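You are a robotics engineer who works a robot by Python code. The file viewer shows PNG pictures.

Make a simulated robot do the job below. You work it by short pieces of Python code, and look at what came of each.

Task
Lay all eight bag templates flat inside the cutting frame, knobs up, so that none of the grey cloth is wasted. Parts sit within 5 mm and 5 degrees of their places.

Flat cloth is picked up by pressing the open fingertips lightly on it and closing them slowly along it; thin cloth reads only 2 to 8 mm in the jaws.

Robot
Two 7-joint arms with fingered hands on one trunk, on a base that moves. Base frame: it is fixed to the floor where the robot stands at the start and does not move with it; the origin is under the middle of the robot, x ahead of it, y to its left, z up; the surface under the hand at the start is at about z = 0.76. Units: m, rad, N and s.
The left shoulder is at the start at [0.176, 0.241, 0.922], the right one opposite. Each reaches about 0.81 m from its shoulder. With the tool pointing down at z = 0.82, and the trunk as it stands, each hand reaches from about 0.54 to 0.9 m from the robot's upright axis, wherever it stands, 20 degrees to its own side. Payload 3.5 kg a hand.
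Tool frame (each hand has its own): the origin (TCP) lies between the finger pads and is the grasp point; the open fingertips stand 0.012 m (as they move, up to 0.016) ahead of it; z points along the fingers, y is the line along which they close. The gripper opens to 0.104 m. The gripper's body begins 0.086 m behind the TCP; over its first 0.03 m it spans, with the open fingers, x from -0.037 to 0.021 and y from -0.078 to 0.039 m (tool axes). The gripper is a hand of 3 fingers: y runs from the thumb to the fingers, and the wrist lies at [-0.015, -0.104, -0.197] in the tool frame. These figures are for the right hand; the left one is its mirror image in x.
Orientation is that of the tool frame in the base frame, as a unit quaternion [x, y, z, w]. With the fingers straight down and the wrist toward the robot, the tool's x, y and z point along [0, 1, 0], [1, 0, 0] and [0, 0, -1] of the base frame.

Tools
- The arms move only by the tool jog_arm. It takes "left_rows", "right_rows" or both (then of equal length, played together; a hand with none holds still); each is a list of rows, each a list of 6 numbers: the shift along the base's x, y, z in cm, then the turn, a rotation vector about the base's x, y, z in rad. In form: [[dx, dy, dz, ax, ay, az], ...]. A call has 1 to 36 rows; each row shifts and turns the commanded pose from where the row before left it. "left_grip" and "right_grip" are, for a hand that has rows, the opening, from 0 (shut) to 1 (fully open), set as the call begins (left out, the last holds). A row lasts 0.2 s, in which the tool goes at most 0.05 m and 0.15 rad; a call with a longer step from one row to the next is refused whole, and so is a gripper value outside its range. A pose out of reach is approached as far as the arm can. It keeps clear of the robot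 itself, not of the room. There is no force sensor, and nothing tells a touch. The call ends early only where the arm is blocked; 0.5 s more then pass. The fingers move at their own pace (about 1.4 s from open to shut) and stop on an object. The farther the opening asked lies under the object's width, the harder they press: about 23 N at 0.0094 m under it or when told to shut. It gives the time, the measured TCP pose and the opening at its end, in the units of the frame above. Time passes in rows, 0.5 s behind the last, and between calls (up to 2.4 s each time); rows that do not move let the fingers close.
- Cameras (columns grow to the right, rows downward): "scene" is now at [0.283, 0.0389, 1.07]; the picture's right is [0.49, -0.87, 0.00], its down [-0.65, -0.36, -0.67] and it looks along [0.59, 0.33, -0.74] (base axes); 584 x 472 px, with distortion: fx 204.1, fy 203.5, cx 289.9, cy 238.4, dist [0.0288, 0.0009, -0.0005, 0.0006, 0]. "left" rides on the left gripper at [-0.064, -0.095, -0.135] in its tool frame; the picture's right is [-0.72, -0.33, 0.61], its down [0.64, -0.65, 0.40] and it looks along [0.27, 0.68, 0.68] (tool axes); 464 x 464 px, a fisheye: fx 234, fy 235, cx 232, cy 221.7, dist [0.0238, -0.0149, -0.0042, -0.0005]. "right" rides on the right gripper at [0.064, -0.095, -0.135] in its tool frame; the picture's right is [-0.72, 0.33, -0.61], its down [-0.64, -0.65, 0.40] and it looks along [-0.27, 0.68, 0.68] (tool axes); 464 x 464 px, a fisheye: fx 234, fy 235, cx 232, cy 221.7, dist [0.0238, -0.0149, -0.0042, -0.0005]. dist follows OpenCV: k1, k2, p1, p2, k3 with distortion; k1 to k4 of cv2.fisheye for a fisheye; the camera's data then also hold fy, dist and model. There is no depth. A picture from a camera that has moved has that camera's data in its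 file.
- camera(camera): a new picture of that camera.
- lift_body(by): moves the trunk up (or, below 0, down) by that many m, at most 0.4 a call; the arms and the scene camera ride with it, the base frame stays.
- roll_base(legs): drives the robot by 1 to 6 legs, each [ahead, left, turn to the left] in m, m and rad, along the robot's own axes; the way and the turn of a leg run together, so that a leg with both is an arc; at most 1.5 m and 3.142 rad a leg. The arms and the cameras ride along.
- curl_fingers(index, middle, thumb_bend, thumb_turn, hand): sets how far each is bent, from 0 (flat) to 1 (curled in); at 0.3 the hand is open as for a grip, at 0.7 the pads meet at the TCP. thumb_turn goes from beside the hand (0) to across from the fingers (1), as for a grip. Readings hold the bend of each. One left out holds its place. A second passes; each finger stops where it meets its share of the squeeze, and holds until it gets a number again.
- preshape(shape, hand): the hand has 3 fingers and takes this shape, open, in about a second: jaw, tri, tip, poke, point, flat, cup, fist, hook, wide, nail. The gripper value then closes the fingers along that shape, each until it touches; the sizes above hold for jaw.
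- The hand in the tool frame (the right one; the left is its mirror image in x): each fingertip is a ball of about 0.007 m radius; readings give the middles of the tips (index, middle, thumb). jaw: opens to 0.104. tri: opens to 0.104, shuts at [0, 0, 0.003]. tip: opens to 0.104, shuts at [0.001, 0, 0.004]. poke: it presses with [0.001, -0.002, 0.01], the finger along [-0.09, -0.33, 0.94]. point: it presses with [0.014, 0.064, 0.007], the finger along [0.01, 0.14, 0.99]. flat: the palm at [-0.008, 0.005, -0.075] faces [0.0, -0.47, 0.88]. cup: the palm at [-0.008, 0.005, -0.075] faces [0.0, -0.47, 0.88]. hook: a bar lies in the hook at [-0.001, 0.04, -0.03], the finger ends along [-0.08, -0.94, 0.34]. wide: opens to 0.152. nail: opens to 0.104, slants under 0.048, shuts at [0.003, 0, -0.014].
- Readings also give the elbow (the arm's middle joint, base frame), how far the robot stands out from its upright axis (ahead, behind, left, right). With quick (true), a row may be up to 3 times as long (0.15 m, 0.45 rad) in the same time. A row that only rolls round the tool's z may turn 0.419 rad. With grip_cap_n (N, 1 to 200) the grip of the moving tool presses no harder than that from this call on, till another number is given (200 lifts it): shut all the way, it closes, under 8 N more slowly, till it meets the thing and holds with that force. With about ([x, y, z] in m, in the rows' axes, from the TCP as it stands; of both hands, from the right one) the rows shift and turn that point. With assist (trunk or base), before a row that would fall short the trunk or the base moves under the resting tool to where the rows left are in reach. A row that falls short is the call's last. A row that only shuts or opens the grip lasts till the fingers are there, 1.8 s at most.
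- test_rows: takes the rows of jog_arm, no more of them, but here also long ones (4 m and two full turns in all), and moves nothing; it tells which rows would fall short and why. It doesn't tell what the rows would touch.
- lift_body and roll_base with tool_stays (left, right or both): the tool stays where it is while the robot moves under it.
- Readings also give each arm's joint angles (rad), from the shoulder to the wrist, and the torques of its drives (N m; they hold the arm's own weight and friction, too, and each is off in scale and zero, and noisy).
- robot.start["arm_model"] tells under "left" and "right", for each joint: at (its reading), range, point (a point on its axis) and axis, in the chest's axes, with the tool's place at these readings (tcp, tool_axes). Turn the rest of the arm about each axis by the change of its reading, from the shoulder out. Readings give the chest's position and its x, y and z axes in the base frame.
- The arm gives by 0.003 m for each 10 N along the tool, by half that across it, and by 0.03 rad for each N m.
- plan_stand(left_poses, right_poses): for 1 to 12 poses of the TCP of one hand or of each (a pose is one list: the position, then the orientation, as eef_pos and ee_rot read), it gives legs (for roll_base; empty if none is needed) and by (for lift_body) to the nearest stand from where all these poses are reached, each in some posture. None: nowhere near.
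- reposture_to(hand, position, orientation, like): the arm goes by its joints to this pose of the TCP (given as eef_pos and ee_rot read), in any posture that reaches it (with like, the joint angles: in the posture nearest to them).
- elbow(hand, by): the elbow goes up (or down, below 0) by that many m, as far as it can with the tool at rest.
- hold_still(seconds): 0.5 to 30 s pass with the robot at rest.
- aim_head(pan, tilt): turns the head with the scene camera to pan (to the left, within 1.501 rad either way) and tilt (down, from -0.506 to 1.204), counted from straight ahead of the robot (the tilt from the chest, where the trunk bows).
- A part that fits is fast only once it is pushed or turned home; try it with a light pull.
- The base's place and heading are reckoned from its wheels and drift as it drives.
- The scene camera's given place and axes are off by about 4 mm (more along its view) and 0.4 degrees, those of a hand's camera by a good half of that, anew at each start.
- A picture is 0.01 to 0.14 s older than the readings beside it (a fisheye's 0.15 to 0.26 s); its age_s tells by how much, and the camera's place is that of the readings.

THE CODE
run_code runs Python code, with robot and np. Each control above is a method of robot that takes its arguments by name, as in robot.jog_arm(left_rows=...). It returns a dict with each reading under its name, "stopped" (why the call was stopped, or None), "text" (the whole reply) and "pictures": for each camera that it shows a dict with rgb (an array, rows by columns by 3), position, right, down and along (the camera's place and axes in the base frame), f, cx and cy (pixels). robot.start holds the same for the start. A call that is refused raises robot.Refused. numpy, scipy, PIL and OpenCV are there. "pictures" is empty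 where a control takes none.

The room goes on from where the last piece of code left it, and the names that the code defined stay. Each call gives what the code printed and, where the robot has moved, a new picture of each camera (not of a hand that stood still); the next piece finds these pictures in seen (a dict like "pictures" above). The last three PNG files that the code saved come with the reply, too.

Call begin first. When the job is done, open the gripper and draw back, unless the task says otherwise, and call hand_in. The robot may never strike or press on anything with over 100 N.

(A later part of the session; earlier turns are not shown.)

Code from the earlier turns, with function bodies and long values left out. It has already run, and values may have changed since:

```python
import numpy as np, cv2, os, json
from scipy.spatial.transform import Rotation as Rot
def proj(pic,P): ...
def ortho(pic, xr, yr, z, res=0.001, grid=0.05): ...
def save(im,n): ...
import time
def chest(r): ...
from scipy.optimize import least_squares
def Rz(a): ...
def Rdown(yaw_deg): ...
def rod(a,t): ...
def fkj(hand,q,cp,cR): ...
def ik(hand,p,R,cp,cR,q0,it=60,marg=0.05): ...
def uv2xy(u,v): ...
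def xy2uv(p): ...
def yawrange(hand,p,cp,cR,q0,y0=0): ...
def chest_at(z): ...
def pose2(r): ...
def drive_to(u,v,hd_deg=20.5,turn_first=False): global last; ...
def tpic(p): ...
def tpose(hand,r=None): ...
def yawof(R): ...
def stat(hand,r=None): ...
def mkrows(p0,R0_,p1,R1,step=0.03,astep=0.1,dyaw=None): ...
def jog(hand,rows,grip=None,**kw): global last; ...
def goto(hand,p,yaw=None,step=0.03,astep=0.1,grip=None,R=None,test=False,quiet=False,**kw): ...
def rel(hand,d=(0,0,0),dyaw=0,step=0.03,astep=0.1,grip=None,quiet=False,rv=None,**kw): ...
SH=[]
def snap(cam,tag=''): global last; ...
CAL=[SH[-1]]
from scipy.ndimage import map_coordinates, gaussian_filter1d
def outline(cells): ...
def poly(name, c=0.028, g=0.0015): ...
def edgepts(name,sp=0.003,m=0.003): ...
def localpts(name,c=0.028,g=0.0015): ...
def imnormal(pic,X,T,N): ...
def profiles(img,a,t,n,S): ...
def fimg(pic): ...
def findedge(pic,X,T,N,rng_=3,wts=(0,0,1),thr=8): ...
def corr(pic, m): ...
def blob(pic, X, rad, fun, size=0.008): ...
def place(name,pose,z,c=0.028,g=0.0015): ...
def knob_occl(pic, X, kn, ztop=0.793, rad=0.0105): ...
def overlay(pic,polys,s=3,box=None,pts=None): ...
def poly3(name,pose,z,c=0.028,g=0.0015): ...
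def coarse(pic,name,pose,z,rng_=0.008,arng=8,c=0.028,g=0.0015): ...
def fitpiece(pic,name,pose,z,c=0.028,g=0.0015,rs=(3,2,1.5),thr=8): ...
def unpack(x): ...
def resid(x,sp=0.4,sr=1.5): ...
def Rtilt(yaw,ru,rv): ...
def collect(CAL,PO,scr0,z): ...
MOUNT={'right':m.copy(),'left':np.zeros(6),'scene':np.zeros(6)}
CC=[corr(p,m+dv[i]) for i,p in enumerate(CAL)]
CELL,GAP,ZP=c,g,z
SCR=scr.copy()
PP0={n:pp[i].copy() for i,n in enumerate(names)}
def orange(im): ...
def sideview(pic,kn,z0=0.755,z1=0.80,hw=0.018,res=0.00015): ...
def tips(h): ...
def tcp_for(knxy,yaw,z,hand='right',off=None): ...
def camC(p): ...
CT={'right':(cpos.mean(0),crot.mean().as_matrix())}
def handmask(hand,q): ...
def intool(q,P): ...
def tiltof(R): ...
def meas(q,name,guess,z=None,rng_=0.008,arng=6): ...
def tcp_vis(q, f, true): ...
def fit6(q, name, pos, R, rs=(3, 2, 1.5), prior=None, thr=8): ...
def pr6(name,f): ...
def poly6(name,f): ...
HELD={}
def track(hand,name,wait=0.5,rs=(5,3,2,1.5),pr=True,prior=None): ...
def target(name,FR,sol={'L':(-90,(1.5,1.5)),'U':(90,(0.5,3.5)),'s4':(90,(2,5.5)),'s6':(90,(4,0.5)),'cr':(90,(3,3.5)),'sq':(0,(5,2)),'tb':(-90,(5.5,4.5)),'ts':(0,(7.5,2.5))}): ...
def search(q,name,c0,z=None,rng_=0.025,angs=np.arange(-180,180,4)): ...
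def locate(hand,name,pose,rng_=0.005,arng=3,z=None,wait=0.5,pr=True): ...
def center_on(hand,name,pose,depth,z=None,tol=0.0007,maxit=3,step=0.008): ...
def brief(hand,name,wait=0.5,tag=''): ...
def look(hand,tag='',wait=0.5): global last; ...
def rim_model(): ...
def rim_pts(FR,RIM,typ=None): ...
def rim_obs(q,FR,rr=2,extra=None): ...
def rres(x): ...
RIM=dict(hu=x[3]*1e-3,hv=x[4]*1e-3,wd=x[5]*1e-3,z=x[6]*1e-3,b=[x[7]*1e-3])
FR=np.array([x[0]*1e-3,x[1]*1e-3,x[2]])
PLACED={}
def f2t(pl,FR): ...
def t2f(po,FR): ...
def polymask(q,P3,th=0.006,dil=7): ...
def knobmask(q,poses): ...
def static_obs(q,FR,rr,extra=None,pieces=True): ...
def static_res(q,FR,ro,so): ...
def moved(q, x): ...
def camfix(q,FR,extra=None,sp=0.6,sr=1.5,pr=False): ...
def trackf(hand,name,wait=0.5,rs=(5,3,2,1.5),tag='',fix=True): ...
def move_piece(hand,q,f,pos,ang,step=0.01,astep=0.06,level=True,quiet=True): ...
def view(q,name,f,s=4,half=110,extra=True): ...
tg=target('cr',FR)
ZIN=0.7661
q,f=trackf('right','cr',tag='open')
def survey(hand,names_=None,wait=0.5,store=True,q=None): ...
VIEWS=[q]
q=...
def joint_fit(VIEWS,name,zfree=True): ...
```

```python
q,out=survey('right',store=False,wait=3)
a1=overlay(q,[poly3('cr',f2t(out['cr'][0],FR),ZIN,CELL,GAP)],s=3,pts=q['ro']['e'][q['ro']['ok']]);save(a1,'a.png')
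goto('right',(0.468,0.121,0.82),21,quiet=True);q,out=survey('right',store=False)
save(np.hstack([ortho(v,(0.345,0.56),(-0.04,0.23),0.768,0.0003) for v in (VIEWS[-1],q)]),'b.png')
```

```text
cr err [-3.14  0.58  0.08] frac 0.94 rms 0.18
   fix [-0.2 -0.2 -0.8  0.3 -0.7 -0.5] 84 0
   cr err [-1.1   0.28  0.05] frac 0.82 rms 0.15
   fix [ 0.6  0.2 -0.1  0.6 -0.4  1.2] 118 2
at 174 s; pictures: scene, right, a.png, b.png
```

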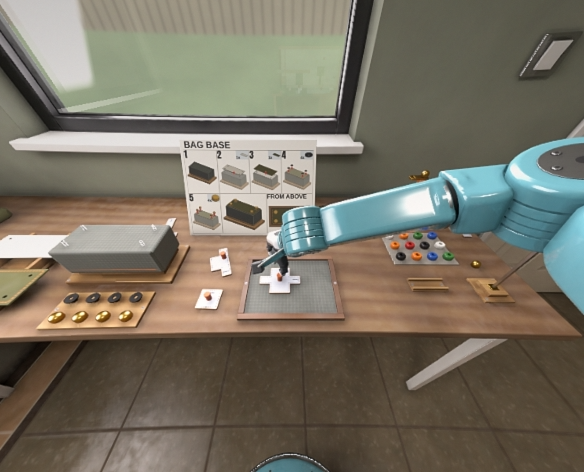

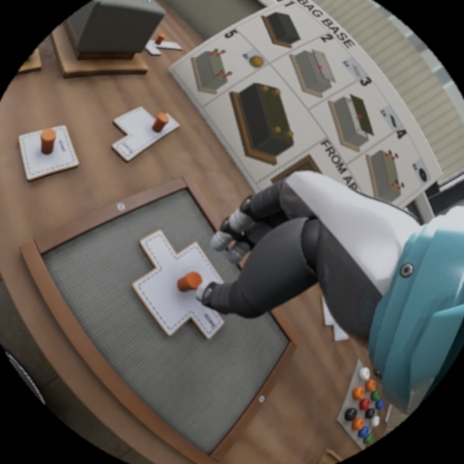

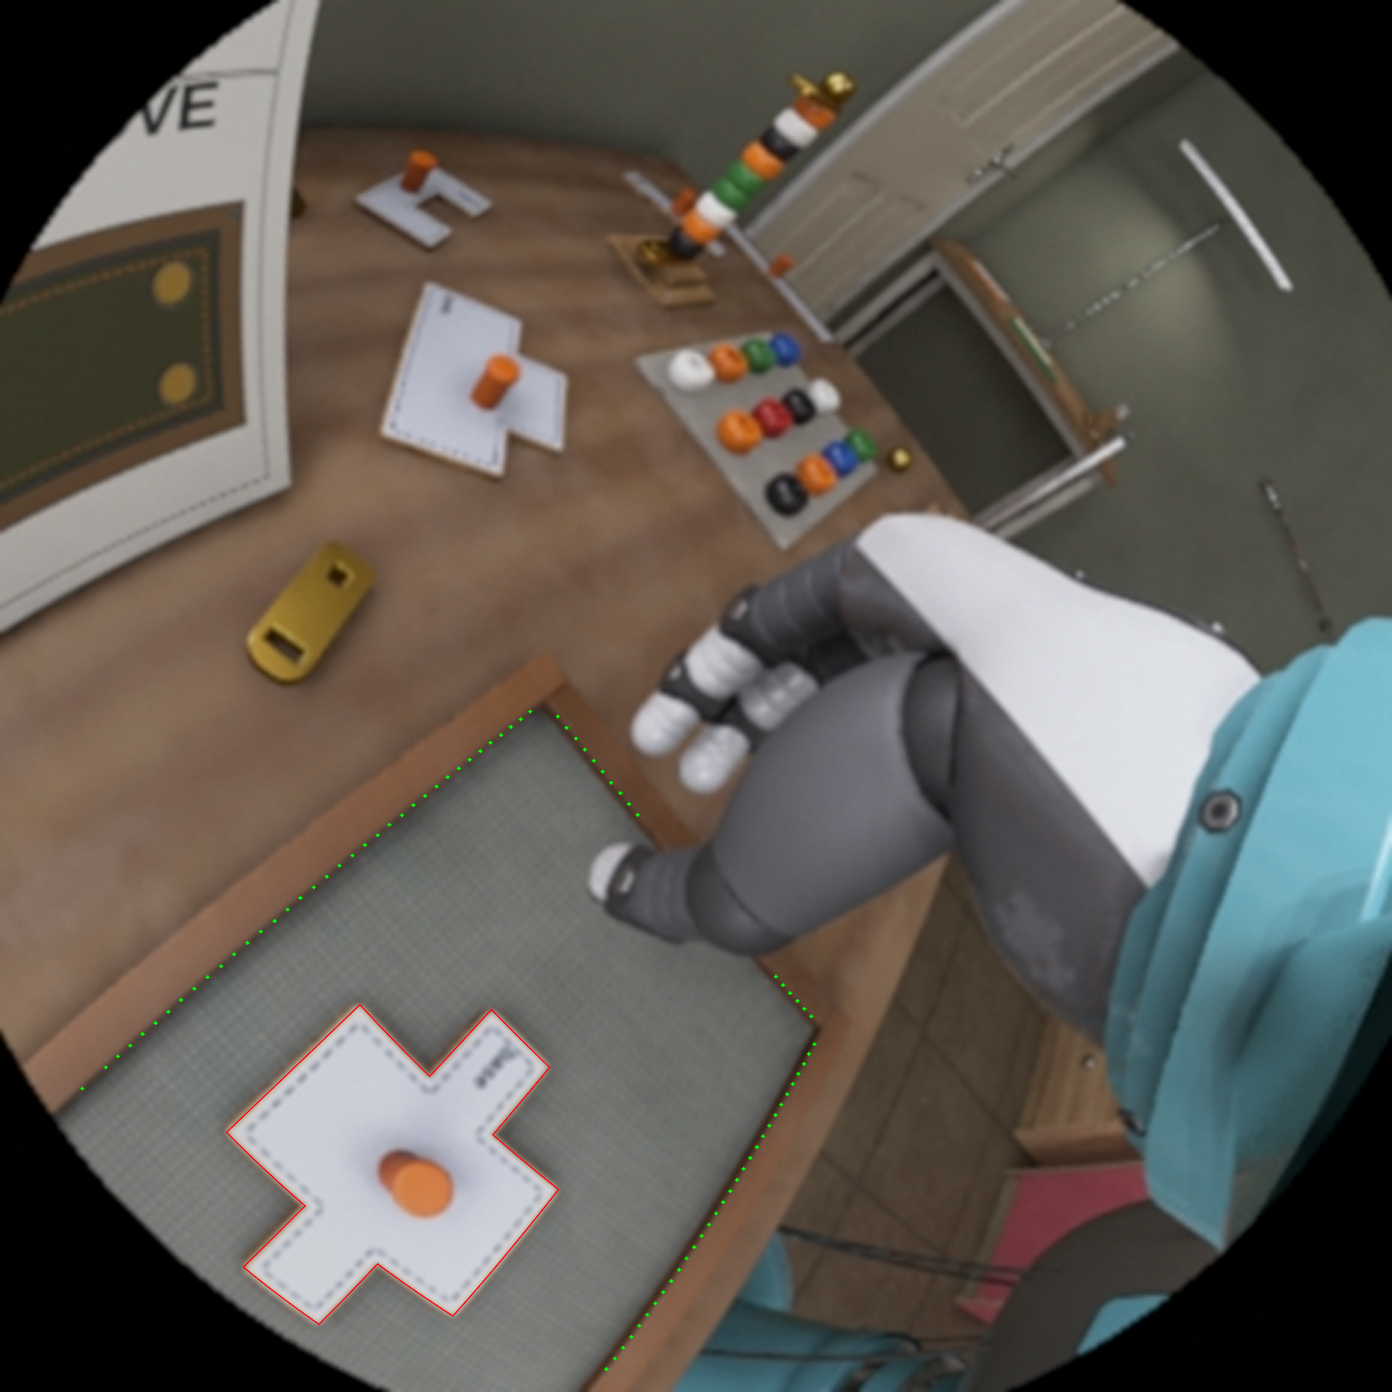

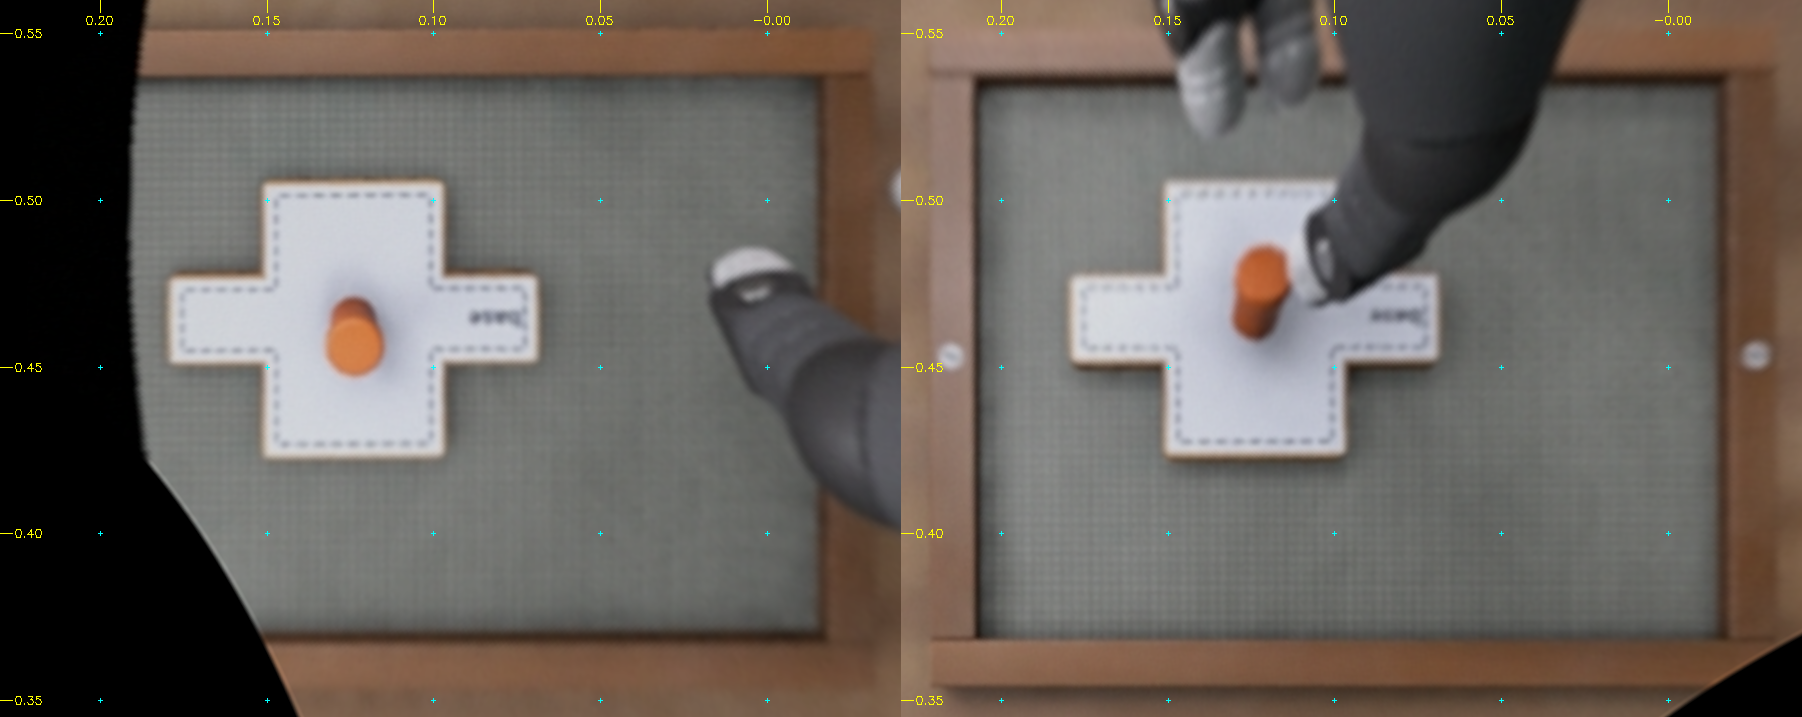

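```python
def findridge(pic,X,T,N,rng_=1.5,thr=1.5):
    a,t,n=imnormal(pic,X,T,N);S=np.arange(-rng_-1.5,rng_+1.51,0.25);img=fimg(pic);G=img.mean(2)
    Tp=proj(pic,X+T*0.001)-a   # px per mm along the edge
    f=0
    ws=np.linspace(-2.25,2.25,7)
    for w in ws:
        Q=a[:,None,:]+n[:,None,:]*S[None,:,None]+(Tp*w)[:,None,:]
        f=f+map_coordinates(G,[Q[...,1],Q[...,0]],order=3,prefilter=False,mode='nearest')
    f=f/len(ws);k0=6
    gq=0.5*(f[:,:-2*k0]+f[:,2*k0:])-f[:,k0:-k0];S2=S[k0:-k0]
    # minimum of brightness, relative to a local slope
    k=np.clip(np.argmax(gq,1),1,len(S2)-2);i=np.arange(len(k));y0,y1,y2=gq[i,k-1],gq[i,k],gq[i,k+1]
    den=y0-2*y1+y2;d=S2[k]+0.25*np.clip(0.5*(y0-y2)/np.where(np.abs(den)<1e-9,-1e-9,den),-1,1)
    h,w=pic['rgb'].shape[:2]
    sc=np.abs(((proj(pic,X+N*1e-3)-a)*n).sum(1))
    ok=(y1>thr)&(y1>=y0)&(y1>=y2)&(a[:,0]>6)&(a[:,0]<w-7)&(a[:,1]>6)&(a[:,1]<h-7)&(sc>0.8)&(np.hypot(a[:,0]-232,a[:,1]-222)<250)
    if pic.get('mask') is not None:
        ai=np.clip(np.round(a).astype(int),0,[w-1,h-1]);ok&=~pic['mask'][ai[:,1],ai[:,0]]
    return a+n*d[:,None],n,ok,y1
# average profile across the cross's edge in the best view
v=VIEWS[-1];po=f2t(joint_fit([v],'cr',False)[0],FR)
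X,T,N=place('cr',po,ZIN,CELL,0.0);S=np.arange(-0.009,0.003,0.00025)
Q=X[:,None,:]+N[:,None,:]*S[None,:,None];uv=proj(v,Q).astype(np.float32);pr=cv2.remap(fimg(v),uv[...,0],uv[...,1],cv2.INTER_CUBIC)
sl=((v['position']-X)[:,:2]*N[:,:2]).sum(1)/(v['position'][2]-X[:,2])
for s_,a,b in zip(S,pr[sl>0.15].mean(0),pr[sl<-0.15].mean(0)):print(round(s_*1e3,2),a.round(0),b.round(0))
save(ortho(v,(0.415,0.515),(0.06,0.19),ZIN,0.0001,0),'a.png')
```

```text
cr joint err [-3.16  0.55  0.13] z 766.10 gap 1.09 views 1 rms 0.17
-9.0 [204. 207. 214.] [205. 208. 214.]
-8.75 [204. 206. 214.] [205. 208. 214.]
-8.5 [203. 206. 213.] [204. 207. 214.]
-8.25 [203. 206. 213.] [204. 207. 214.]
-8.0 [203. 206. 213.] [204. 207. 214.]
-7.75 [203. 206. 213.] [204. 207. 213.]
-7.5 [203. 206. 213.] [204. 207. 213.]
-7.25 [203. 206. 213.] [204. 207. 213.]
-7.0 [203. 206. 213.] [203. 206. 213.]
-6.75 [202. 205. 213.] [203. 206. 213.]
-6.5 [201. 204. 212.] [202. 205. 212.]
-6.25 [198. 201. 210.] [200. 203. 210.]
-6.0 [195. 198. 207.] [198. 200. 208.]
-5.75 [191. 195. 203.] [195. 198. 205.]
-5.5 [187. 191. 199.] [192. 195. 202.]
-5.25 [184. 187. 196.] [189. 192. 200.]
-5.0 [182. 185. 194.] [187. 190. 198.]
-4.75 [182. 185. 194.] [187. 190. 197.]
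-4.5 [184. 187. 196.] [188. 191. 198.]
-4.25 [187. 190. 198.] [191. 193. 200.]
-4.0 [192. 194. 202.] [194. 197. 203.]
-3.75 [196. 198. 205.] [198. 200. 205.]
-3.5 [201. 202. 208.] [202. 203. 208.]
-3.25 [204. 204. 208.] [206. 206. 209.]
-3.0 [206. 204. 207.] [208. 207. 209.]
-2.75 [206. 203. 204.] [209. 207. 208.]
-2.5 [205. 199. 198.] [208. 205. 205.]
-2.25 [202. 194. 191.] [207. 202. 200.]
-2.0 [197. 186. 181.] [203. 197. 193.]
-1.75 [190. 177. 169.] [198. 190. 185.]
-1.5 [181. 166. 155.] [190. 182. 175.]
-1.25 [171. 153. 140.] [181. 172. 164.]
-1.0 [160. 140. 126.] [171. 161. 153.]
-0.75 [149. 128. 112.] [161. 151. 141.]
-0.5 [137. 116.  99.] [150. 140. 131.]
-0.25 [125. 104.  87.] [140. 130. 121.]
0.0 [115.  95.  78.] [131. 122. 113.]
0.25 [107.  88.  73.] [123. 116. 107.]
0.5 [101.  84.  70.] [117. 111. 103.]
0.75 [98. 83. 71.] [113. 108. 101.]
1.0 [96. 84. 74.] [110. 107. 100.]
1.25 [96. 87. 78.] [109. 106. 101.]
1.5 [97. 89. 83.] [108. 107. 102.]
1.75 [97. 92. 87.] [108. 107. 103.]
2.0 [98. 95. 90.] [108. 108. 104.]
2.25 [99. 97. 93.] [108. 109. 106.]
2.5 [100.  99.  96.] [109. 110. 107.]
2.75 [101. 101.  98.] [110. 111. 108.]
at 174 s; pictures: a.png
```

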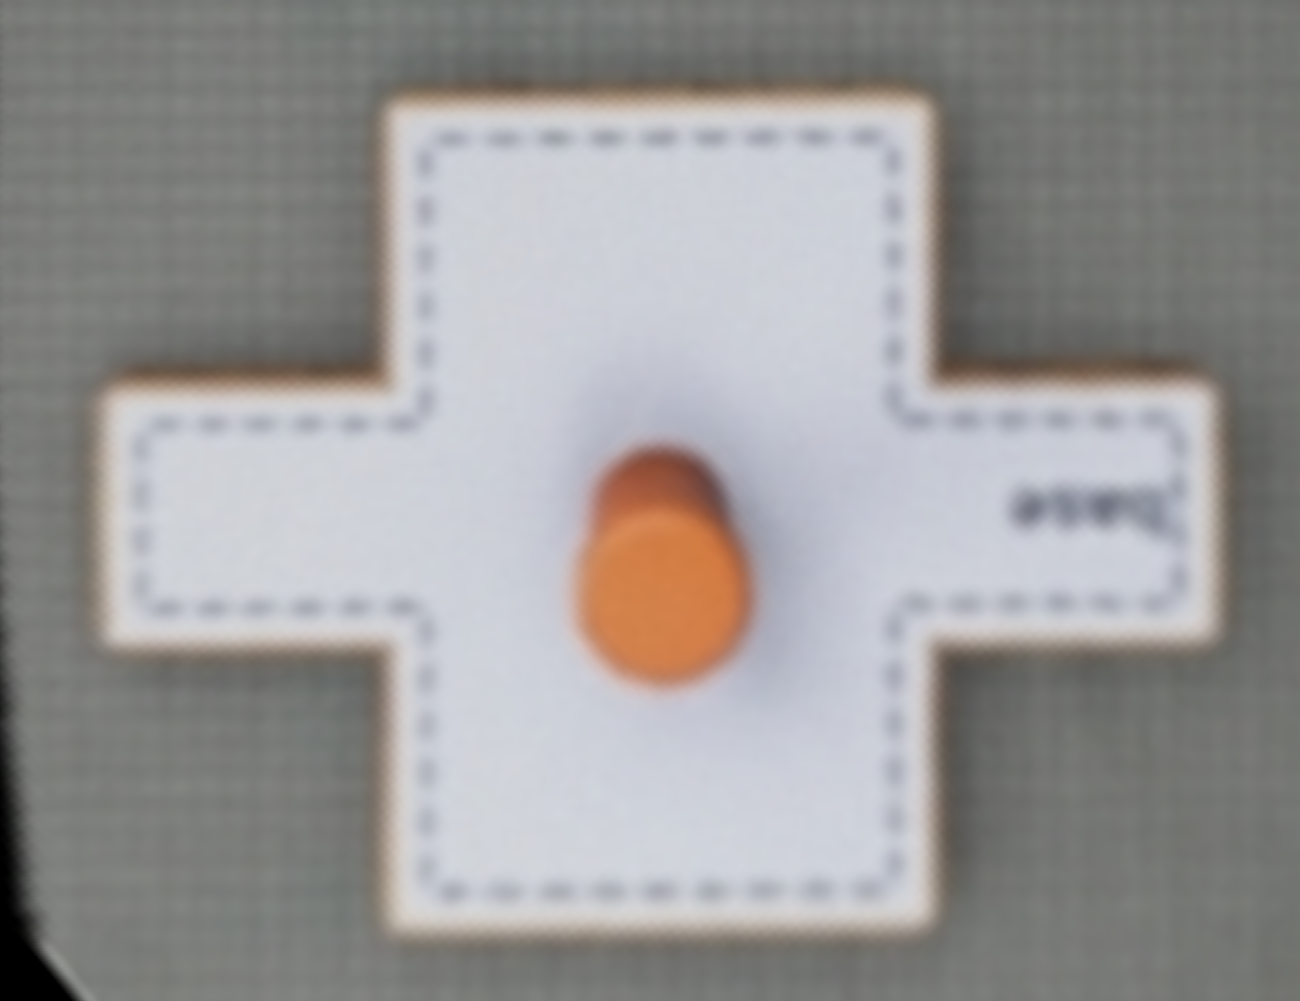

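```python
DASH=0.0049
EPD={}
def dashpts(name,c,d):
    P=poly(name,c,d)
    if name not in EPD:
        out=[];P_=poly(name,0.0282,0.0049)
        for k in range(len(P_)):
            L=np.linalg.norm(P_[(k+1)%len(P_)]-P_[k]);m_=0.0045;n=max(2,int((L-2*m_)/0.003)+1)
            for s in np.linspace(m_/L,1-m_/L,n):out.append((k,s))
        EPD[name]=(np.array([o[0] for o in out]),np.array([o[1] for o in out]))
    k,s=EPD[name];A=P[k];B=P[(k+1)%len(P)];T=(B-A)/np.linalg.norm(B-A,axis=1,keepdims=True);X=A+(B-A)*s[:,None];z=np.zeros((len(X),1))
    return np.c_[X,z],np.c_[T,z],np.c_[T[:,1],-T[:,0],z]
def placed_(name,pose,z,c,d):
    X,T,N=dashpts(name,c,d);R=Rz(np.radians(pose[2]));return X@R.T+np.array([pose[0],pose[1],z]),T@R.T,N@R.T
VIEWS.append(look('right',wait=0))
ALL=[(p,CC[i],'A') for i,p in enumerate(CAL)]+[(v['raw'],v,'B') for v in VIEWS]
objs={'cr':('cr',PP0['cr'],0),'tb':('tb',PP0['tb'],0),'ts':('ts',PP0['ts'],0),'sq':('sq',PP0['sq'],0),'cr2':('cr',f2t(PLACED['cr'],FR),1)}
OB=[];SB=[];RB=[]
for i,(raw,v,grp) in enumerate(ALL):
    for on,(nm,po,lv) in objs.items():
        if (on=='cr' and grp=='B') or (on=='cr2' and grp=='A'):continue
        z_=(ZP,0.767)[lv]
        f=fitpiece(v,nm,po,z_,CELL,GAP,rs=(3,2,1.5))
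        if f is None or f['frac']<0.45:continue
        X,T,N=placed_(nm,f['pose'],z_,CELL,DASH);e,n,ok,s=findridge(v,X,T,N);ok&=~knob_occl(v,X,f['pose'])
        ok&=np.abs(((proj(v,X)-e)*n).sum(1))<0.7
        sl=None
        Xe,Te,Ne=place(nm,f['pose'],z_,CELL,GAP);sl=((v['position']-Xe)[:,:2]*Ne[:,:2]).sum(1)/(v['position'][2]-z_)
        OB.append((i,on,f,dict(e=e,n=n,ok=ok),sl))
    ro,so=static_obs(v,FR,2,extra=polymask(v,poly3('cr',objs['cr2'][1],0.767)) if grp=='B' else None);RB.append(ro);SB+=[(i,s,uv) for s,uv in so]
print([(i,on,int(d['ok'].sum())) for i,on,f,d,_ in OB])
onames=list(objs)
def unpack2(x):
    return dict(m=x[:6]*1e-3,c=x[6]*1e-3,g=x[7]*1e-3,gs=x[8]*1e-3,d=x[9]*1e-3,z=x[10:12]*1e-3,scr=x[12:18].reshape(2,3)*1e-3,fr=x[18:21]*[1e-3,1e-3,1],rim=dict(hu=x[21]*1e-3,hv=x[22]*1e-3,wd=x[23]*1e-3,z=x[24]*1e-3,b=[x[25]*1e-3]),fs=x[26:28]*1e-3,pp=x[28:43].reshape(5,3)*[1e-3,1e-3,1],dv=x[43:].reshape(-1,6)*1e-3)
def rob(r,s): return s*np.sign(r)*np.sqrt(np.log1p((r/s)**2))
def res2(x,we=1.,wr=1.,wf=1e3,parts=False):
    U=unpack2(x);pics=[]
    for i,(raw,v,grp) in enumerate(ALL):
        p=corr(raw,U['m']+U['dv'][i]);p['f']=p['f']*(1+U['fs'][0]);p['fy']=p['fy']*(1+U['fs'][1]);pics.append(p)
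    re_,rd,rs,rr=[],[],[],[]
    for i,on,f,d,sl in OB:
        nm,_,lv=objs[on];po=U['pp'][onames.index(on)]
        X,T,N=place(nm,po,U['z'][lv],U['c'],U['g']);X=X-N*(U['gs']*np.clip(sl/0.15,-1,1))[:,None]
        re_.append(((proj(pics[i],X)-f['e'])*f['n']).sum(1)[f['ok']])
        rd.append(((proj(pics[i],placed_(nm,po,U['z'][lv],U['c'],U['d'])[0])-d['e'])*d['n']).sum(1)[d['ok']])
    for i,s,uv in SB:rs.append(proj(pics[i],U['scr'][s])-uv)
    for p,ro in zip(pics,RB):rr.append(((proj(p,rim_pts(U['fr'],U['rim'],ro['typ'])[0])-ro['e'])*ro['n']).sum(1)[ro['ok']])
    re_,rd,rs,rr=map(np.concatenate,(re_,rd,rs,rr))
    if parts:return [np.sqrt(np.mean(a**2)).round(3) for a in(re_,rd,rs,rr)]
    return np.r_[we*rob(re_,.3)/0.8,rob(rd,.3)/0.4,rob(rs,.4)/0.12,wr*rob(rr,.3)/0.8,(U['dv'][:,:3]*1e3/0.5).ravel(),(U['dv'][:,3:]*1e3/1.3).ravel(),U['m'][:3]/0.003,U['m'][3:]/0.005,U['fs']*wf*10]
x0=np.r_[MOUNT['right']*1e3,28.2,1.1,0,4.9,764,767,SCR.ravel()*1e3,FR*[1e3,1e3,1],RIM['hu']*1e3,RIM['hv']*1e3,RIM['wd']*1e3,RIM['z']*1e3,RIM['b'][0]*1e3,0,0,(np.array([objs[o][1] for o in onames])*[1e3,1e3,1]).ravel(),np.zeros(6*len(ALL))]
for kw in[dict(),dict(wf=10),dict(we=0.05,wr=0.05)]:
    t0=time.time();o3=least_squares(lambda x:res2(x,**kw),x0,max_nfev=12);U=unpack2(o3.x)
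    print(kw,res2(o3.x,parts=True),time.time()-t0,o3.cost);print(o3.x[:28].round(2));print(U['pp'],U['dv'].std(0)*1e3)
    if not kw:oA=o3;x0=o3.x
```

```text
[(0, 'tb', 0), (0, 'ts', 0), (1, 'ts', 0), (2, 'cr', 0), (2, 'ts', 0), (3, 'cr', 1), (3, 'tb', 0), (3, 'ts', 0), (3, 'sq', 0), (4, 'tb', 0), (5, 'cr', 0), (5, 'tb', 0), (6, 'cr', 54), (6, 'tb', 29), (7, 'cr', 54), (7, 'tb', 0), (8, 'cr', 84), (8, 'ts', 0), (9, 'cr', 17), (9, 'tb', 0), (10, 'ts', 0), (11, 'ts', 0), (11, 'sq', 0), (12, 'cr', 27), (12, 'tb', 0), (13, 'cr', 46), (13, 'tb', 0), (14, 'cr', 49), (14, 'tb', 0), (15, 'cr', 46), (15, 'tb', 0), (16, 'cr', 48), (16, 'tb', 0), (17, 'ts', 0), (17, 'sq', 32), (17, 'cr2', 61), (18, 'ts', 1), (18, 'cr2', 86), (19, 'tb', 0), (19, 'cr2', 88), (20, 'tb', 1), (20, 'cr2', 89), (21, 'ts', 3), (21, 'sq', 33), (21, 'cr2', 64)]
{} [np.float64(0.166), np.float64(0.116), np.float64(0.049), np.float64(0.141)] 96.03240895271301 150.73570867315925
[  2.61  -0.73  -3.14  -1.24   2.5   -1.56  28.1    1.09  -0.12   5.14 764.53 768.63 452.48 214.14 769.85 452.8  -24.6  770.15 452.89  94.94   0.15  85.43
 113.12  12.61 768.24  -0.86  -0.07   0.08]
[[  0.49920404  -0.11763881   2.54847508]
 [  0.66052626  -0.08941267 -44.14848139]
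 [  0.54844681   0.29613977  19.24112535]
 [  0.41031439   0.30126835  -2.58530189]
 [  0.4647098    0.12377985  90.28063427]] [0.40488939 0.31957413 0.63441258 0.62524505 0.63741428 0.71259203]
{'wf': 10} [np.float64(0.157), np.float64(0.116), np.float64(0.043), np.float64(0.124)] 80.97668528556824 140.42964459071894
[  2.92  -0.53  -3.46  -1.08   1.88  -0.56  28.08   1.09  -0.12   5.12 764.56 768.64 452.5  214.08 769.87 452.83 -24.58 770.14 452.92  94.95   0.14  85.32
 113.02  12.73 768.34  -0.74   0.5    2.83]
[[  0.49925654  -0.11761144   2.54050519]
 [  0.66039887  -0.08947972 -44.214236  ]
 [  0.54846343   0.29580381  19.11093482]
 [  0.41033994   0.30126101  -2.64113439]
 [  0.4647214    0.12368357  90.27203633]] [0.40933574 0.32645154 0.62219238 0.57284652 0.63757135 0.74977281]
{'we': 0.05, 'wr': 0.05} [np.float64(0.368), np.float64(0.102), np.float64(0.043), np.float64(0.206)] 84.71760296821594 59.32202089228651
[  2.15  -0.25  -3.2    0.87   4.26  -2.23  28.06   1.07  -0.12   5.12 764.41 768.77 452.4  213.91 769.81 452.85 -24.71 770.18 452.9   94.75   0.2   85.36
 113.06  12.59 768.26  -0.89  -0.01   0.01]
[[  0.49932935  -0.11762842   2.55286993]
 [  0.66108819  -0.08957141 -43.66467834]
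 [  0.54832053   0.29773862  20.94675678]
 [  0.41015032   0.30108557  -2.52991741]
 [  0.46463897   0.1236859   90.32546255]] [0.36729975 0.31246256 0.52226142 0.46949484 0.65563301 0.61861752]
at 174 s; pictures: none, as the robot has not moved
```

```python
U=unpack2(oA.x)
MOUNT['right']=U['m'].copy();CELL=U['c'];GAP=U['g'];DASH=U['d'];ZP=U['z'][0];ZIN=U['z'][1];FR=U['fr'].copy();RIM=U['rim']
SCRL=(U['scr']-[FR[0],FR[1],0])@Rz(np.radians(FR[2]));print(SCRL)
def relook(p):
    hand=p['cam'];t,Rc=CT[hand];Rt=camC(p)@Rc.T;pt=p['position']-Rt@t
    q=corr(p,MOUNT[hand]);q['Rt']=Rt;q['pt']=pt;q['raw']=p;q['mask']=handmask(hand,q);return q
def fit6(q,name,pos,R,rs=(3,2,1.5),prior=None,thr=8,we=0.6,wd=1.0,gsd=0.2):
    X0,T0,N0=localpts(name,CELL,GAP);D0,DT,DN=dashpts(name,CELL,DASH);pos=np.array(pos,float);pos0=pos.copy();Rp=R.copy();dg=0.
    for it,rr in enumerate(rs):
        X=X0@R.T+pos;e,n,ok,s=findedge(q,X,T0@R.T,N0@R.T,rr,thr=thr);ok&=~knob_occl(q,X,pos,ztop=pos[2]+0.023)
        Dx=D0@R.T+pos;de,dn,dok,ds=findridge(q,Dx,DT@R.T,DN@R.T,1.25);dok&=~knob_occl(q,Dx,pos,ztop=pos[2]+0.023)
        if rr>2:dok[:]=False
        def f(x):
            Rn=Rot.from_rotvec(x[3:6]*0.01).as_matrix()@R;pn=pos+x[:3]*1e-3
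            r=we*rob(((proj(q,(X0-N0*x[6]*1e-3)@Rn.T+pn)-e)*n).sum(1)[ok],0.3)
            r2=wd*rob(((proj(q,D0@Rn.T+pn)-de)*dn).sum(1)[dok],0.3)
            r=np.r_[r,r2,0.25*x[6]/gsd]
            if prior is not None:
                rv=Rot.from_matrix(Rn@Rp.T).as_rotvec()
                r=np.r_[r,0.3*(pn[2]-pos0[2])/prior[0],0.3*rv[:2]/np.radians(prior[1])]
            else:
                r=np.r_[r,x[:6]*0.003]
            return r
        o=least_squares(f,np.r_[np.zeros(6),dg]);R=Rot.from_rotvec(o.x[3:6]*0.01).as_matrix()@R;pos=pos+o.x[:3]*1e-3;dg=o.x[6]
    res=((proj(q,(X0-N0*dg*1e-3)@R.T+pos)-e)*n).sum(1);ok2=ok&(np.abs(res)<0.8)
    rd=((proj(q,D0@R.T+pos)-de)*dn).sum(1);dok&=np.abs(rd)<0.6
    sd=np.sqrt(np.diag(np.linalg.pinv(o.jac.T@o.jac)))[:6]*0.2
    ang=np.degrees(np.arctan2(R[1,0]-R[0,1],R[0,0]+R[1,1]));tl=np.degrees(Rot.from_matrix(R@Rz(np.radians(ang)).T).as_rotvec())[:2]
    return dict(pos=pos,R=R,ang=ang,tilt=tl,e=e,ok=ok2,de=de,dok=dok,dg=dg,drms=np.sqrt(np.mean(rd[dok]**2)) if dok.any() else 0,rms=np.sqrt(np.mean(res[ok2]**2)) if ok2.any() else 9,frac=ok2.mean(),sd=sd,pt=intool(q,pos),Rt=q['Rt'].T@R)
tg=target('cr',FR)
for p in SH:
    if p['cam']=='right' and 140<p['read']['time']:
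        q=relook(p);q=camfix(q,FR)
        if p['read']['time']<158.5: g=(q['pt']+q['Rt']@HELD['right']['pt'],q['Rt']@HELD['right']['Rt'])
        else: g=(np.r_[U['pp'][4][:2],ZIN],Rz(np.radians(90.3)))
        f=fit6(q,'cr',*g,rs=(5,3,2,1.5));f_=fit6(q,'cr',f['pos'],f['R'],rs=(1.5,),we=0.01)
        print(p['read']['time'],'tcpz %.4f'%q['pt'][2],((f['pos']-[*tg[:2],0])*1e3).round(1),f['tilt'].round(1),'tool',(f['pt']*1e3).round(1),'dg %.2f'%f['dg'],f['dok'].sum(),'%.2f %.2f'%(f['rms'],f['drms']),f['sd'][:3].round(2),'| dash only',((f_['pos']-[*tg[:2],0])*1e3).round(1),q['fix'].round(1))
```

```text
[[-0.0000913   0.11919912  0.76985197]
 [-0.00041352 -0.11954199  0.77014822]]
140.6 tcpz 0.7836 [  27.8 -236.7  768.7] [-0.5  1.9] tool [ 1.2 -0.8 15. ] dg 0.13 44 0.19 0.08 [0.13 0.04 0.19] | dash only [  27.7 -236.6  768.9] [-0.5 -0.6  0.   0.5  0.2 -0.8]
143.3 tcpz 0.7834 [   0.1 -236.4  768.6] [0.5 1.9] tool [ 1.2 -0.9 14.8] dg 0.21 44 0.13 0.05 [0.1  0.08 0.17] | dash only [   0.  -236.3  768.7] [-0.3 -0.5 -0.1 -0.2  0.4 -1.1]
145.1 tcpz 0.7838 [  -0.4 -237.1  768.9] [0.1 2.1] tool [ 1.2 -0.9 14.9] dg 0.17 44 0.14 0.05 [0.11 0.06 0.17] | dash only [  -0.5 -237.   769. ] [ 0.7 -0.2  0.2  0.3 -0.8 -1.5]
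146.5 tcpz 0.7970 [  -1.  -237.2  782.2] [-0.   0.5] tool [ 1.2 -1.  14.8] dg 0.17 45 0.16 0.05 [0.12 0.06 0.18] | dash only [  -1.  -237.2  782.3] [-0.1  1.  -0.2  1.2  0.5 -0.9]
150.6 tcpz 0.7975 [ -0.8  -0.3 782.7] [0.7 0.1] tool [ 1.2 -1.  14.8] dg 0.15 45 0.24 0.08 [0.14 0.04 0.19] | dash only [ -0.8  -0.2 782.7] [-0.4  0.2 -0.   0.9  0.5 -0.3]
152.1 tcpz 0.7883 [ -1.7   0.2 773.3] [0.6 0. ] tool [ 1.2 -1.  15. ] dg 0.19 45 0.24 0.08 [0.14 0.04 0.18] | dash only [ -1.8   0.3 773.5] [-0.5 -0.1  1.4 -0.7  0.3 -0.6]
153.2 tcpz 0.7859 [ -1.2   1.4 770.9] [0.6 0. ] tool [ 1.2 -1.  15. ] dg 0.21 45 0.27 0.08 [0.14 0.04 0.18] | dash only [ -1.3   1.5 771.1] [-0.6  0.3  0.8 -0.5  0.3  0.3]
154.3 tcpz 0.7829 [ -1.1   0.3 768.5] [0.1 0.1] tool [ 1.2 -1.2 14.4] dg 0.23 44 0.28 0.09 [0.14 0.04 0.18] | dash only [ -1.3   0.4 768.8] [ 0.7 -0.3  0.5 -0.7  0.2  0. ]
155.5 tcpz 0.7821 [ -1.8   0.4 768.5] [0.2 0.2] tool [ 1.1 -0.9 13.7] dg 0.21 42 0.26 0.09 [0.15 0.04 0.19] | dash only [ -2.    0.5 768.8] [-0.1  0.1  0.2  0.3 -0.1 -0.2]
158.2 tcpz 0.7820 [ -1.9   0.7 768.4] [0.2 0.1] tool [ 1.2  0.2 13.7] dg 0.20 41 0.30 0.09 [0.17 0.05 0.22] | dash only [ -2.2   0.8 768.8] [-1.1  0.3 -0.   0.3  0.9 -1.2]
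160.1 tcpz 0.8167 [ -2.    0.7 768.3] [0.1 0.1] tool [ 2.3 -1.6 48.4] dg 0.08 61 0.18 0.12 [0.12 0.04 0.19] | dash only [ -2.2   0.7 768.6] [ 0.8 -0.1 -0.7  0.9 -0.5  0. ]
161.9 tcpz 0.8282 [ -2.1   0.7 768.5] [0.2 0.1] tool [42.1 -5.5 59.9] dg 0.13 87 0.21 0.08 [0.09 0.03 0.2 ] | dash only [ -2.2   0.8 768.8] [-0.6  0.8  0.5  0.7  0.8  0.3]
164.3 tcpz 0.8316 [ -2.2   0.7 769.3] [0.6 0. ] tool [ 32.1 -46.6  62.4] dg 0.27 88 0.18 0.11 [0.03 0.05 0.16] | dash only [ -2.2   0.8 769.4] [-0.3 -0.6 -0.4 -0.1  0.7  0.4]
166.6 tcpz 0.8305 [ -2.1   0.7 769.2] [0.5 0.2] tool [  -5.5 -111.    61.7] dg 0.32 90 0.10 0.07 [0.06 0.03 0.17] | dash only [ -2.    0.7 769.3] [ 0.2 -0.  -0.4  0.3 -0.7 -0.9]
169.6 tcpz 0.8305 [ -2.    0.7 769.2] [0.5 0.2] tool [  -5.3 -110.9   61.7] dg 0.32 90 0.12 0.07 [0.06 0.03 0.17] | dash only [ -2.    0.7 769.3] [ 0.2  0.  -0.4  0.4 -0.6 -0.7]
174.0 tcpz 0.8204 [ -2.    0.6 768.2] [ 0.2 -0. ] tool [ 2.6 -6.1 52.2] dg 0.14 64 0.18 0.11 [0.1  0.04 0.19] | dash only [ -2.1   0.7 768.5] [ 0.4  0.   0.3 -0.1 -0.5  1.2]
174.0 tcpz 0.8204 [ -2.    0.6 768.2] [ 0.2 -0. ] tool [ 2.7 -6.1 52.2] dg 0.14 64 0.19 0.10 [0.1  0.04 0.19] | dash only [ -2.1   0.7 768.5] [ 0.4  0.   0.3 -0.1 -0.4  1.2]
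at 174 s; pictures: none, as the robot has not moved
```

```python
import functools
_fit6=fit6
def fit6(q,name,pos,R,rs=(3,2,1.5),prior=None,thr=8):
    f=_fit6(q,name,pos,R,rs=rs,prior=prior,thr=thr)
    if f['dok'].sum()>=14:
        pr_=prior
        f2=_fit6(q,name,f['pos'] if prior is None else np.r_[f['pos'][:2],pos[2]],f['R'] if prior is None else Rz(np.radians(f['ang'])),rs=(1.5,),prior=pr_,thr=thr,we=0.25)
        return f2
    return f
PER={'cr':180,'s4':180,'s6':180,'sq':90}
def errof(name,po):
    tg=target(name,FR);per=PER.get(name,360);d=Rz(np.radians(-FR[2]))[:2,:2]@(np.array(po[:2])-tg[:2])
    return np.r_[d*1e3,(po[2]-tg[2]+per/2)%per-per/2]
def survey(hand,names_=None,wait=0.5,store=True,q=None):
    if q is None:q=look(hand,wait=wait)
    q=camfix(q,FR);out={}
    for n in names_ or list(PLACED):
        q2=dict(q);q2['mask']=q['mask']|knobmask(q,[f2t(v,FR) for k,v in PLACED.items() if k!=n])
        po=f2t(PLACED[n],FR)
        try:f=fit6(q2,n,[*po[:2],ZIN],Rz(np.radians(po[2])),rs=(2,1.5),prior=(0.0007,0.5))
        except Exception as e_: print('  ',n,'failed',e_);continue
        if f['frac']<0.25: print('  ',n,'not seen');continue
        po=np.r_[f['pos'][:2],f['ang']];out[n]=(t2f(po,FR),f)
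        print('  ',n,'err',errof(n,po).round(2),'z %.1f'%(f['pos'][2]*1e3),'tilt',f['tilt'].round(1),'frac %.2f dashes %d rms %.2f %.2f'%(f['frac'],f['dok'].sum(),f['rms'],f['drms']),'sd',f['sd'][:3].round(2))
        if store and f['dok'].sum()>=14:PLACED[n]=t2f(po,FR)
    print('   fix',q['fix'].round(1),q['ro']['ok'].sum(),len(q['so']))
    return q,out
KX={'right':0.0003,'left':-0.0003}
def grab(hand,name,pose,z,depth=0.015,cap=6,hover=True):
    if hover: q,f=center_on(hand,name,pose,0.032,z=z,tol=0.002,maxit=1);pose=f['pose']
    q,f=center_on(hand,name,pose,depth,z=z,step=0.005)
    HELD[hand]=f
    jog(hand,[[0]*6]*8,grip=0,grip_cap_n=cap);tips(hand)
    return brief(hand,name,0.5,'closed')
PLACED['cr']=t2f(U['pp'][4],FR)
q,out=survey('right',wait=0)
q,f=grab('right','cr',f2t(PLACED['cr'],FR),ZIN)
del PLACED['cr']
rel('right',(0,0,0.0025),step=0.002,quiet=True)
for k in range(3):q,f=trackf('right','cr',wait=1,tag='up')
```

```text
cr err [-2.1   0.67  0.13] z 768.5 tilt [0.1 0.2] frac 0.82 dashes 63 rms 0.24 0.07 sd [0.1  0.04 0.18]
   fix [ 0.4  0.1  0.3 -0.1 -0.5  1.2] 120 2
cr pos [0.4643 0.1236 0.7682] ang 90.25 tilt [0.06 0.08] rms 0.22 frac 0.82 sd [0.1  0.04 0.18 0.12 0.14 0.07] in tool [ 2.89 -6.15 51.89]
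   tcp [0.4709 0.1234 0.8201] yaw 20.95 tilt [-0.28 -0.24]
cr pos [0.4654 0.1231 0.7682] ang 90.26 tilt [-0.02  0.13] rms 0.28 frac 0.65 sd [0.11 0.04 0.19 0.13 0.14 0.08] in tool [ 2.35 -1.18 30.99]
   tcp [0.4673 0.1214 0.7992] yaw 20.95 tilt [-0.3  -0.19]
cr pos [0.4654 0.123  0.7682] ang 90.27 tilt [-0.02  0.12] rms 0.28 frac 0.65 sd [0.11 0.04 0.19 0.13 0.14 0.08] in tool [ 2.26 -1.12 31.14]
   tcp [0.4672 0.1215 0.7993] yaw 20.95 tilt [-0.3  -0.19]
cr pos [0.4656 0.1234 0.7699] ang 90.38 tilt [0.06 0.02] rms 0.37 frac 0.51 sd [0.15 0.05 0.24 0.15 0.15 0.11] in tool [-0.35  3.2  15.83]
   tcp [0.4624 0.1227 0.7857] yaw 20.97 tilt [-0.28 -0.28]
cr pos [0.4666 0.1239 0.7699] ang 90.39 tilt [0.08 0.  ] rms 0.36 frac 0.55 sd [0.13 0.05 0.21 0.14 0.15 0.1 ] in tool [ 0.62 -0.05 14.93]
   tcp [0.4668 0.1234 0.7848] yaw 21.01 tilt [-0.29 -0.3 ]
right tips [[0.0093, 0.0079, 0.0049], [-0.0089, 0.008, 0.0039], [-0.0002, -0.0123, 0.0028]] bend [0.67, 0.7, 0.67, 1.0] w 0.0033
closed t 182.4 pos [0.4661 0.1236 0.77  ] ang 90.17 tilt [0.2 0.4] tool [ 0.5 -0.6 14.9] slip [0.3 0.3 0.2] fr 0.60 rms 0.34 w 0.0033 [[9.3, 7.9], [-8.9, 8.0], [-0.2, -12.3]]
up t 184.0 err mm/deg [-2.64  1.64  0.37] z 0.7708 tilt [-1.3  1.3] tool [ 0.3 -0.8 14.9] slip [ 1.2 -1.1 -0.4] fr 0.60 rms 0.31 w 0.0033 yaw 20.9 ('fix', [-0.6, -0.7, -1.3, -0.1, 0.9, -0.6], 103, 2)
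up t 185.0 err mm/deg [-2.59  1.57  0.38] z 0.7708 tilt [-1.3  1.3] tool [ 0.3 -0.8 14.9] slip [-0.   0.1 -0. ] fr 0.60 rms 0.30 w 0.0033 yaw 20.9 ('fix', [-0.5, -0.7, -1.3, -0.1, 0.9, -0.7], 102, 2)
up t 186.0 err mm/deg [-2.4   1.75 -0.45] z 0.7705 tilt [-1.   0.3] tool [ 0.4 -0.5 15.2] slip [-1.  -0.1  0.8] fr 0.60 rms 0.31 w 0.0021 yaw 20.9 ('fix', [-0.5, -0.7, -1.3, -0.1, 0.9, -0.7], 101, 2)
at 186 s; pictures: scene, right
```

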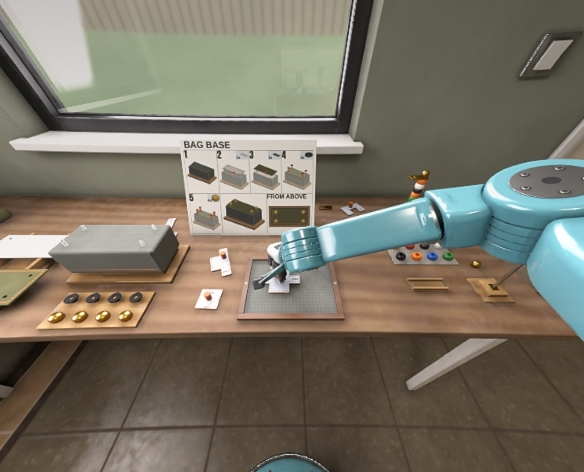

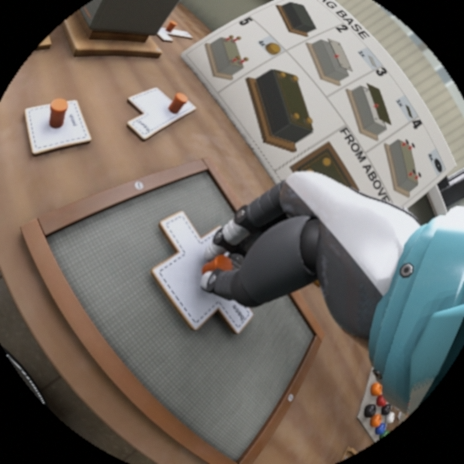

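```python
def align(hand,name,q,f,z,bias=(0,0,0),tol=0.45,atol=0.3,maxit=4,level=True,step=0.004):
    tg=target(name,FR);R2=Rz(np.radians(FR[2]))[:2,:2];p=tg[:2]+R2@np.array(bias[:2])*1e-3
    for it in range(maxit):
        e=f['err']-np.array(bias)
        if np.abs(e[:2]).max()<tol and abs(e[2])<atol and abs(f['pos'][2]-z)<0.001 and (not level or np.abs(f['tilt']).max()<0.8):break
        move_piece(hand,q,f,[*p,z],f['ang']-e[2],step=step,level=level and np.abs(f['tilt']).max()>0.4)
        q,f=trackf(hand,name,tag='al')
    return q,f
def lower(hand,name,q,f,bias=(0,0,0),zs=(-0.0003,)):
    tg=target(name,FR);R2=Rz(np.radians(FR[2]))[:2,:2];p=tg[:2]+R2@np.array(bias[:2])*1e-3
    for dz in zs:
        e=f['err']-np.array(bias)
        move_piece(hand,q,f,[*p,ZIN+dz],f['ang']-e[2],step=0.0015,level=False)
        q,f=trackf(hand,name,tag='down')
    return q,f
def release(hand,name,up=0.035):
    jog(hand,[[0]*6]*3,grip=0.27)
    q,f=trackf(hand,name,tag='open')
    PLACED[name]=t2f([*f['pos'][:2],f['ang']],FR)
    rel(hand,(0,0,up),step=0.008,quiet=True)
    return survey(hand)
tips('right')
q,f=align('right','cr',q,f,ZIN+0.0018);tips('right')
q,f=lower('right','cr',q,f)
```

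```text
right tips [[0.0092, 0.0086, 0.0049], [-0.0089, 0.008, 0.0039], [0.0012, -0.012, 0.0026]] bend [0.67, 0.7, 0.68, 1.0] w 0.0021
al t 187.1 err mm/deg [ 0.45 -0.76  0.  ] z 0.7716 tilt [0.1 0.2] tool [ 0.4 -0.5 15.2] slip [-0.1 -0.   0.1] fr 0.60 rms 0.31 w 0.0021 yaw 21.5 ('fix', [-0.1, -0.9, -0.0, -1.2, 0.3, -0.1], 113, 2)
al t 188.0 err mm/deg [-0.65 -0.44  0.32] z 0.7703 tilt [0.6 0.9] tool [ 0.6 -0.6 15.3] slip [ 0.4  0.7 -0.3] fr 0.60 rms 0.32 w 0.0023 yaw 21.5 ('fix', [-0.9, 0.2, 0.3, -0.2, 0.7, -0.8], 100, 2)
al t 189.0 err mm/deg [ 0.38  0.53 -0.24] z 0.7705 tilt [ 0.1 -0.1] tool [ 0.6 -0.6 15.3] slip [ 0.  0. -0.] fr 0.60 rms 0.33 w 0.0023 yaw 20.9 ('fix', [0.1, -0.6, 0.2, -1.5, -0.2, 0.6], 104, 2)
al t 190.2 err mm/deg [ 0.25 -0.23  0.3 ] z 0.7703 tilt [ 0.1 -0.1] tool [ 0.6 -0.6 15.3] slip [-0.  -0.1  0. ] fr 0.60 rms 0.33 w 0.0023 yaw 21.5 ('fix', [-0.4, 0.2, -0.5, -0.1, 0.7, 0.8], 106, 2)
right tips [[0.0092, 0.0086, 0.0049], [-0.0083, 0.0081, 0.0038], [0.0012, -0.012, 0.0026]] bend [0.67, 0.69, 0.68, 1.0] w 0.0023
down t 191.4 err mm/deg [ 0.2   0.44 -0.  ] z 0.7687 tilt [0.3 0.4] tool [ 0.7 -0.6 15.1] slip [ 0.5  0.4 -0.2] fr 0.58 rms 0.33 w 0.0023 yaw 21.0 ('fix', [-0.2, 0.3, -0.3, -0.0, 0.3, 1.3], 114, 2)
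at 191 s; pictures: scene, right
```

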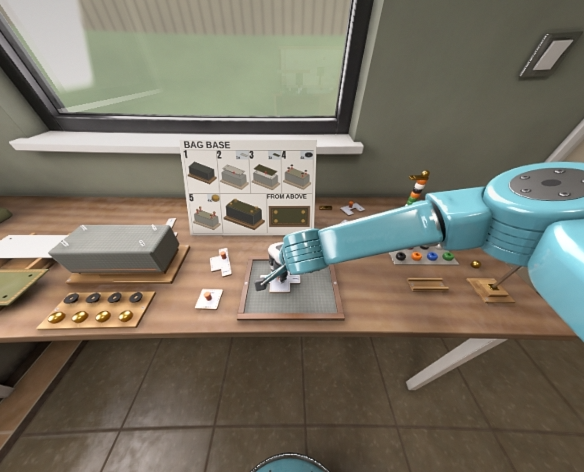

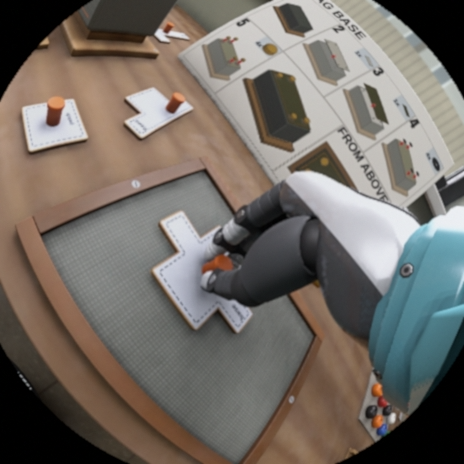

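```python
q,out=release('right','cr')
TB=U['pp'][1];print(TB,target('tb',FR))
for yaw in(10,20,30):
    goto('right',(TB[0],TB[1],0.78),yaw,step=0.04,test=True)
```

```text
open t 193.8 err mm/deg [ 0.06  0.41 -0.03] z 0.7688 tilt [0.2 0.3] tool [ 0.9 -0.7 14.5] slip [-0.1 -0.1  0. ] fr 0.55 rms 0.39 w 0.0264 yaw 21.0 ('fix', [0.6, 0.1, 0.1, -0.3, 0.2, 0.9], 112, 2)
   cr err [ 0.18  0.42 -0.12] z 768.5 tilt [-0.1  0.1] frac 0.80 dashes 61 rms 0.23 0.06 sd [0.11 0.04 0.19]
   fix [-0.1  0.1  1.4 -0.2 -0.6  0. ] 120 2
[  0.66052626  -0.08941267 -44.14848139] [  0.49515073   0.0529067  -89.8465447 ]
every row is in reach
right fingertips at the last pose, as now bent (base frame): [[0.661, 0.166, 0.776], [0.67, 0.151, 0.776], [0.629, 0.136, 0.777]]
every row is in reach
right fingertips at the last pose, as now bent (base frame): [[0.658, 0.168, 0.776], [0.669, 0.155, 0.776], [0.631, 0.133, 0.777]]
right hand would fall short: row 8 (row 8: joint 7 at its end (1 is at the shoulder); short by 0.033 m and 0.017 rad; another posture of the arm reaches the last pose; with assist the robot looks for a place from which the rows are in reach)
right fingertips at the last pose, as now bent (base frame): [[0.654, 0.169, 0.776], [0.667, 0.159, 0.776], [0.634, 0.13, 0.777]]
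at 196 s; pictures: scene, right
```

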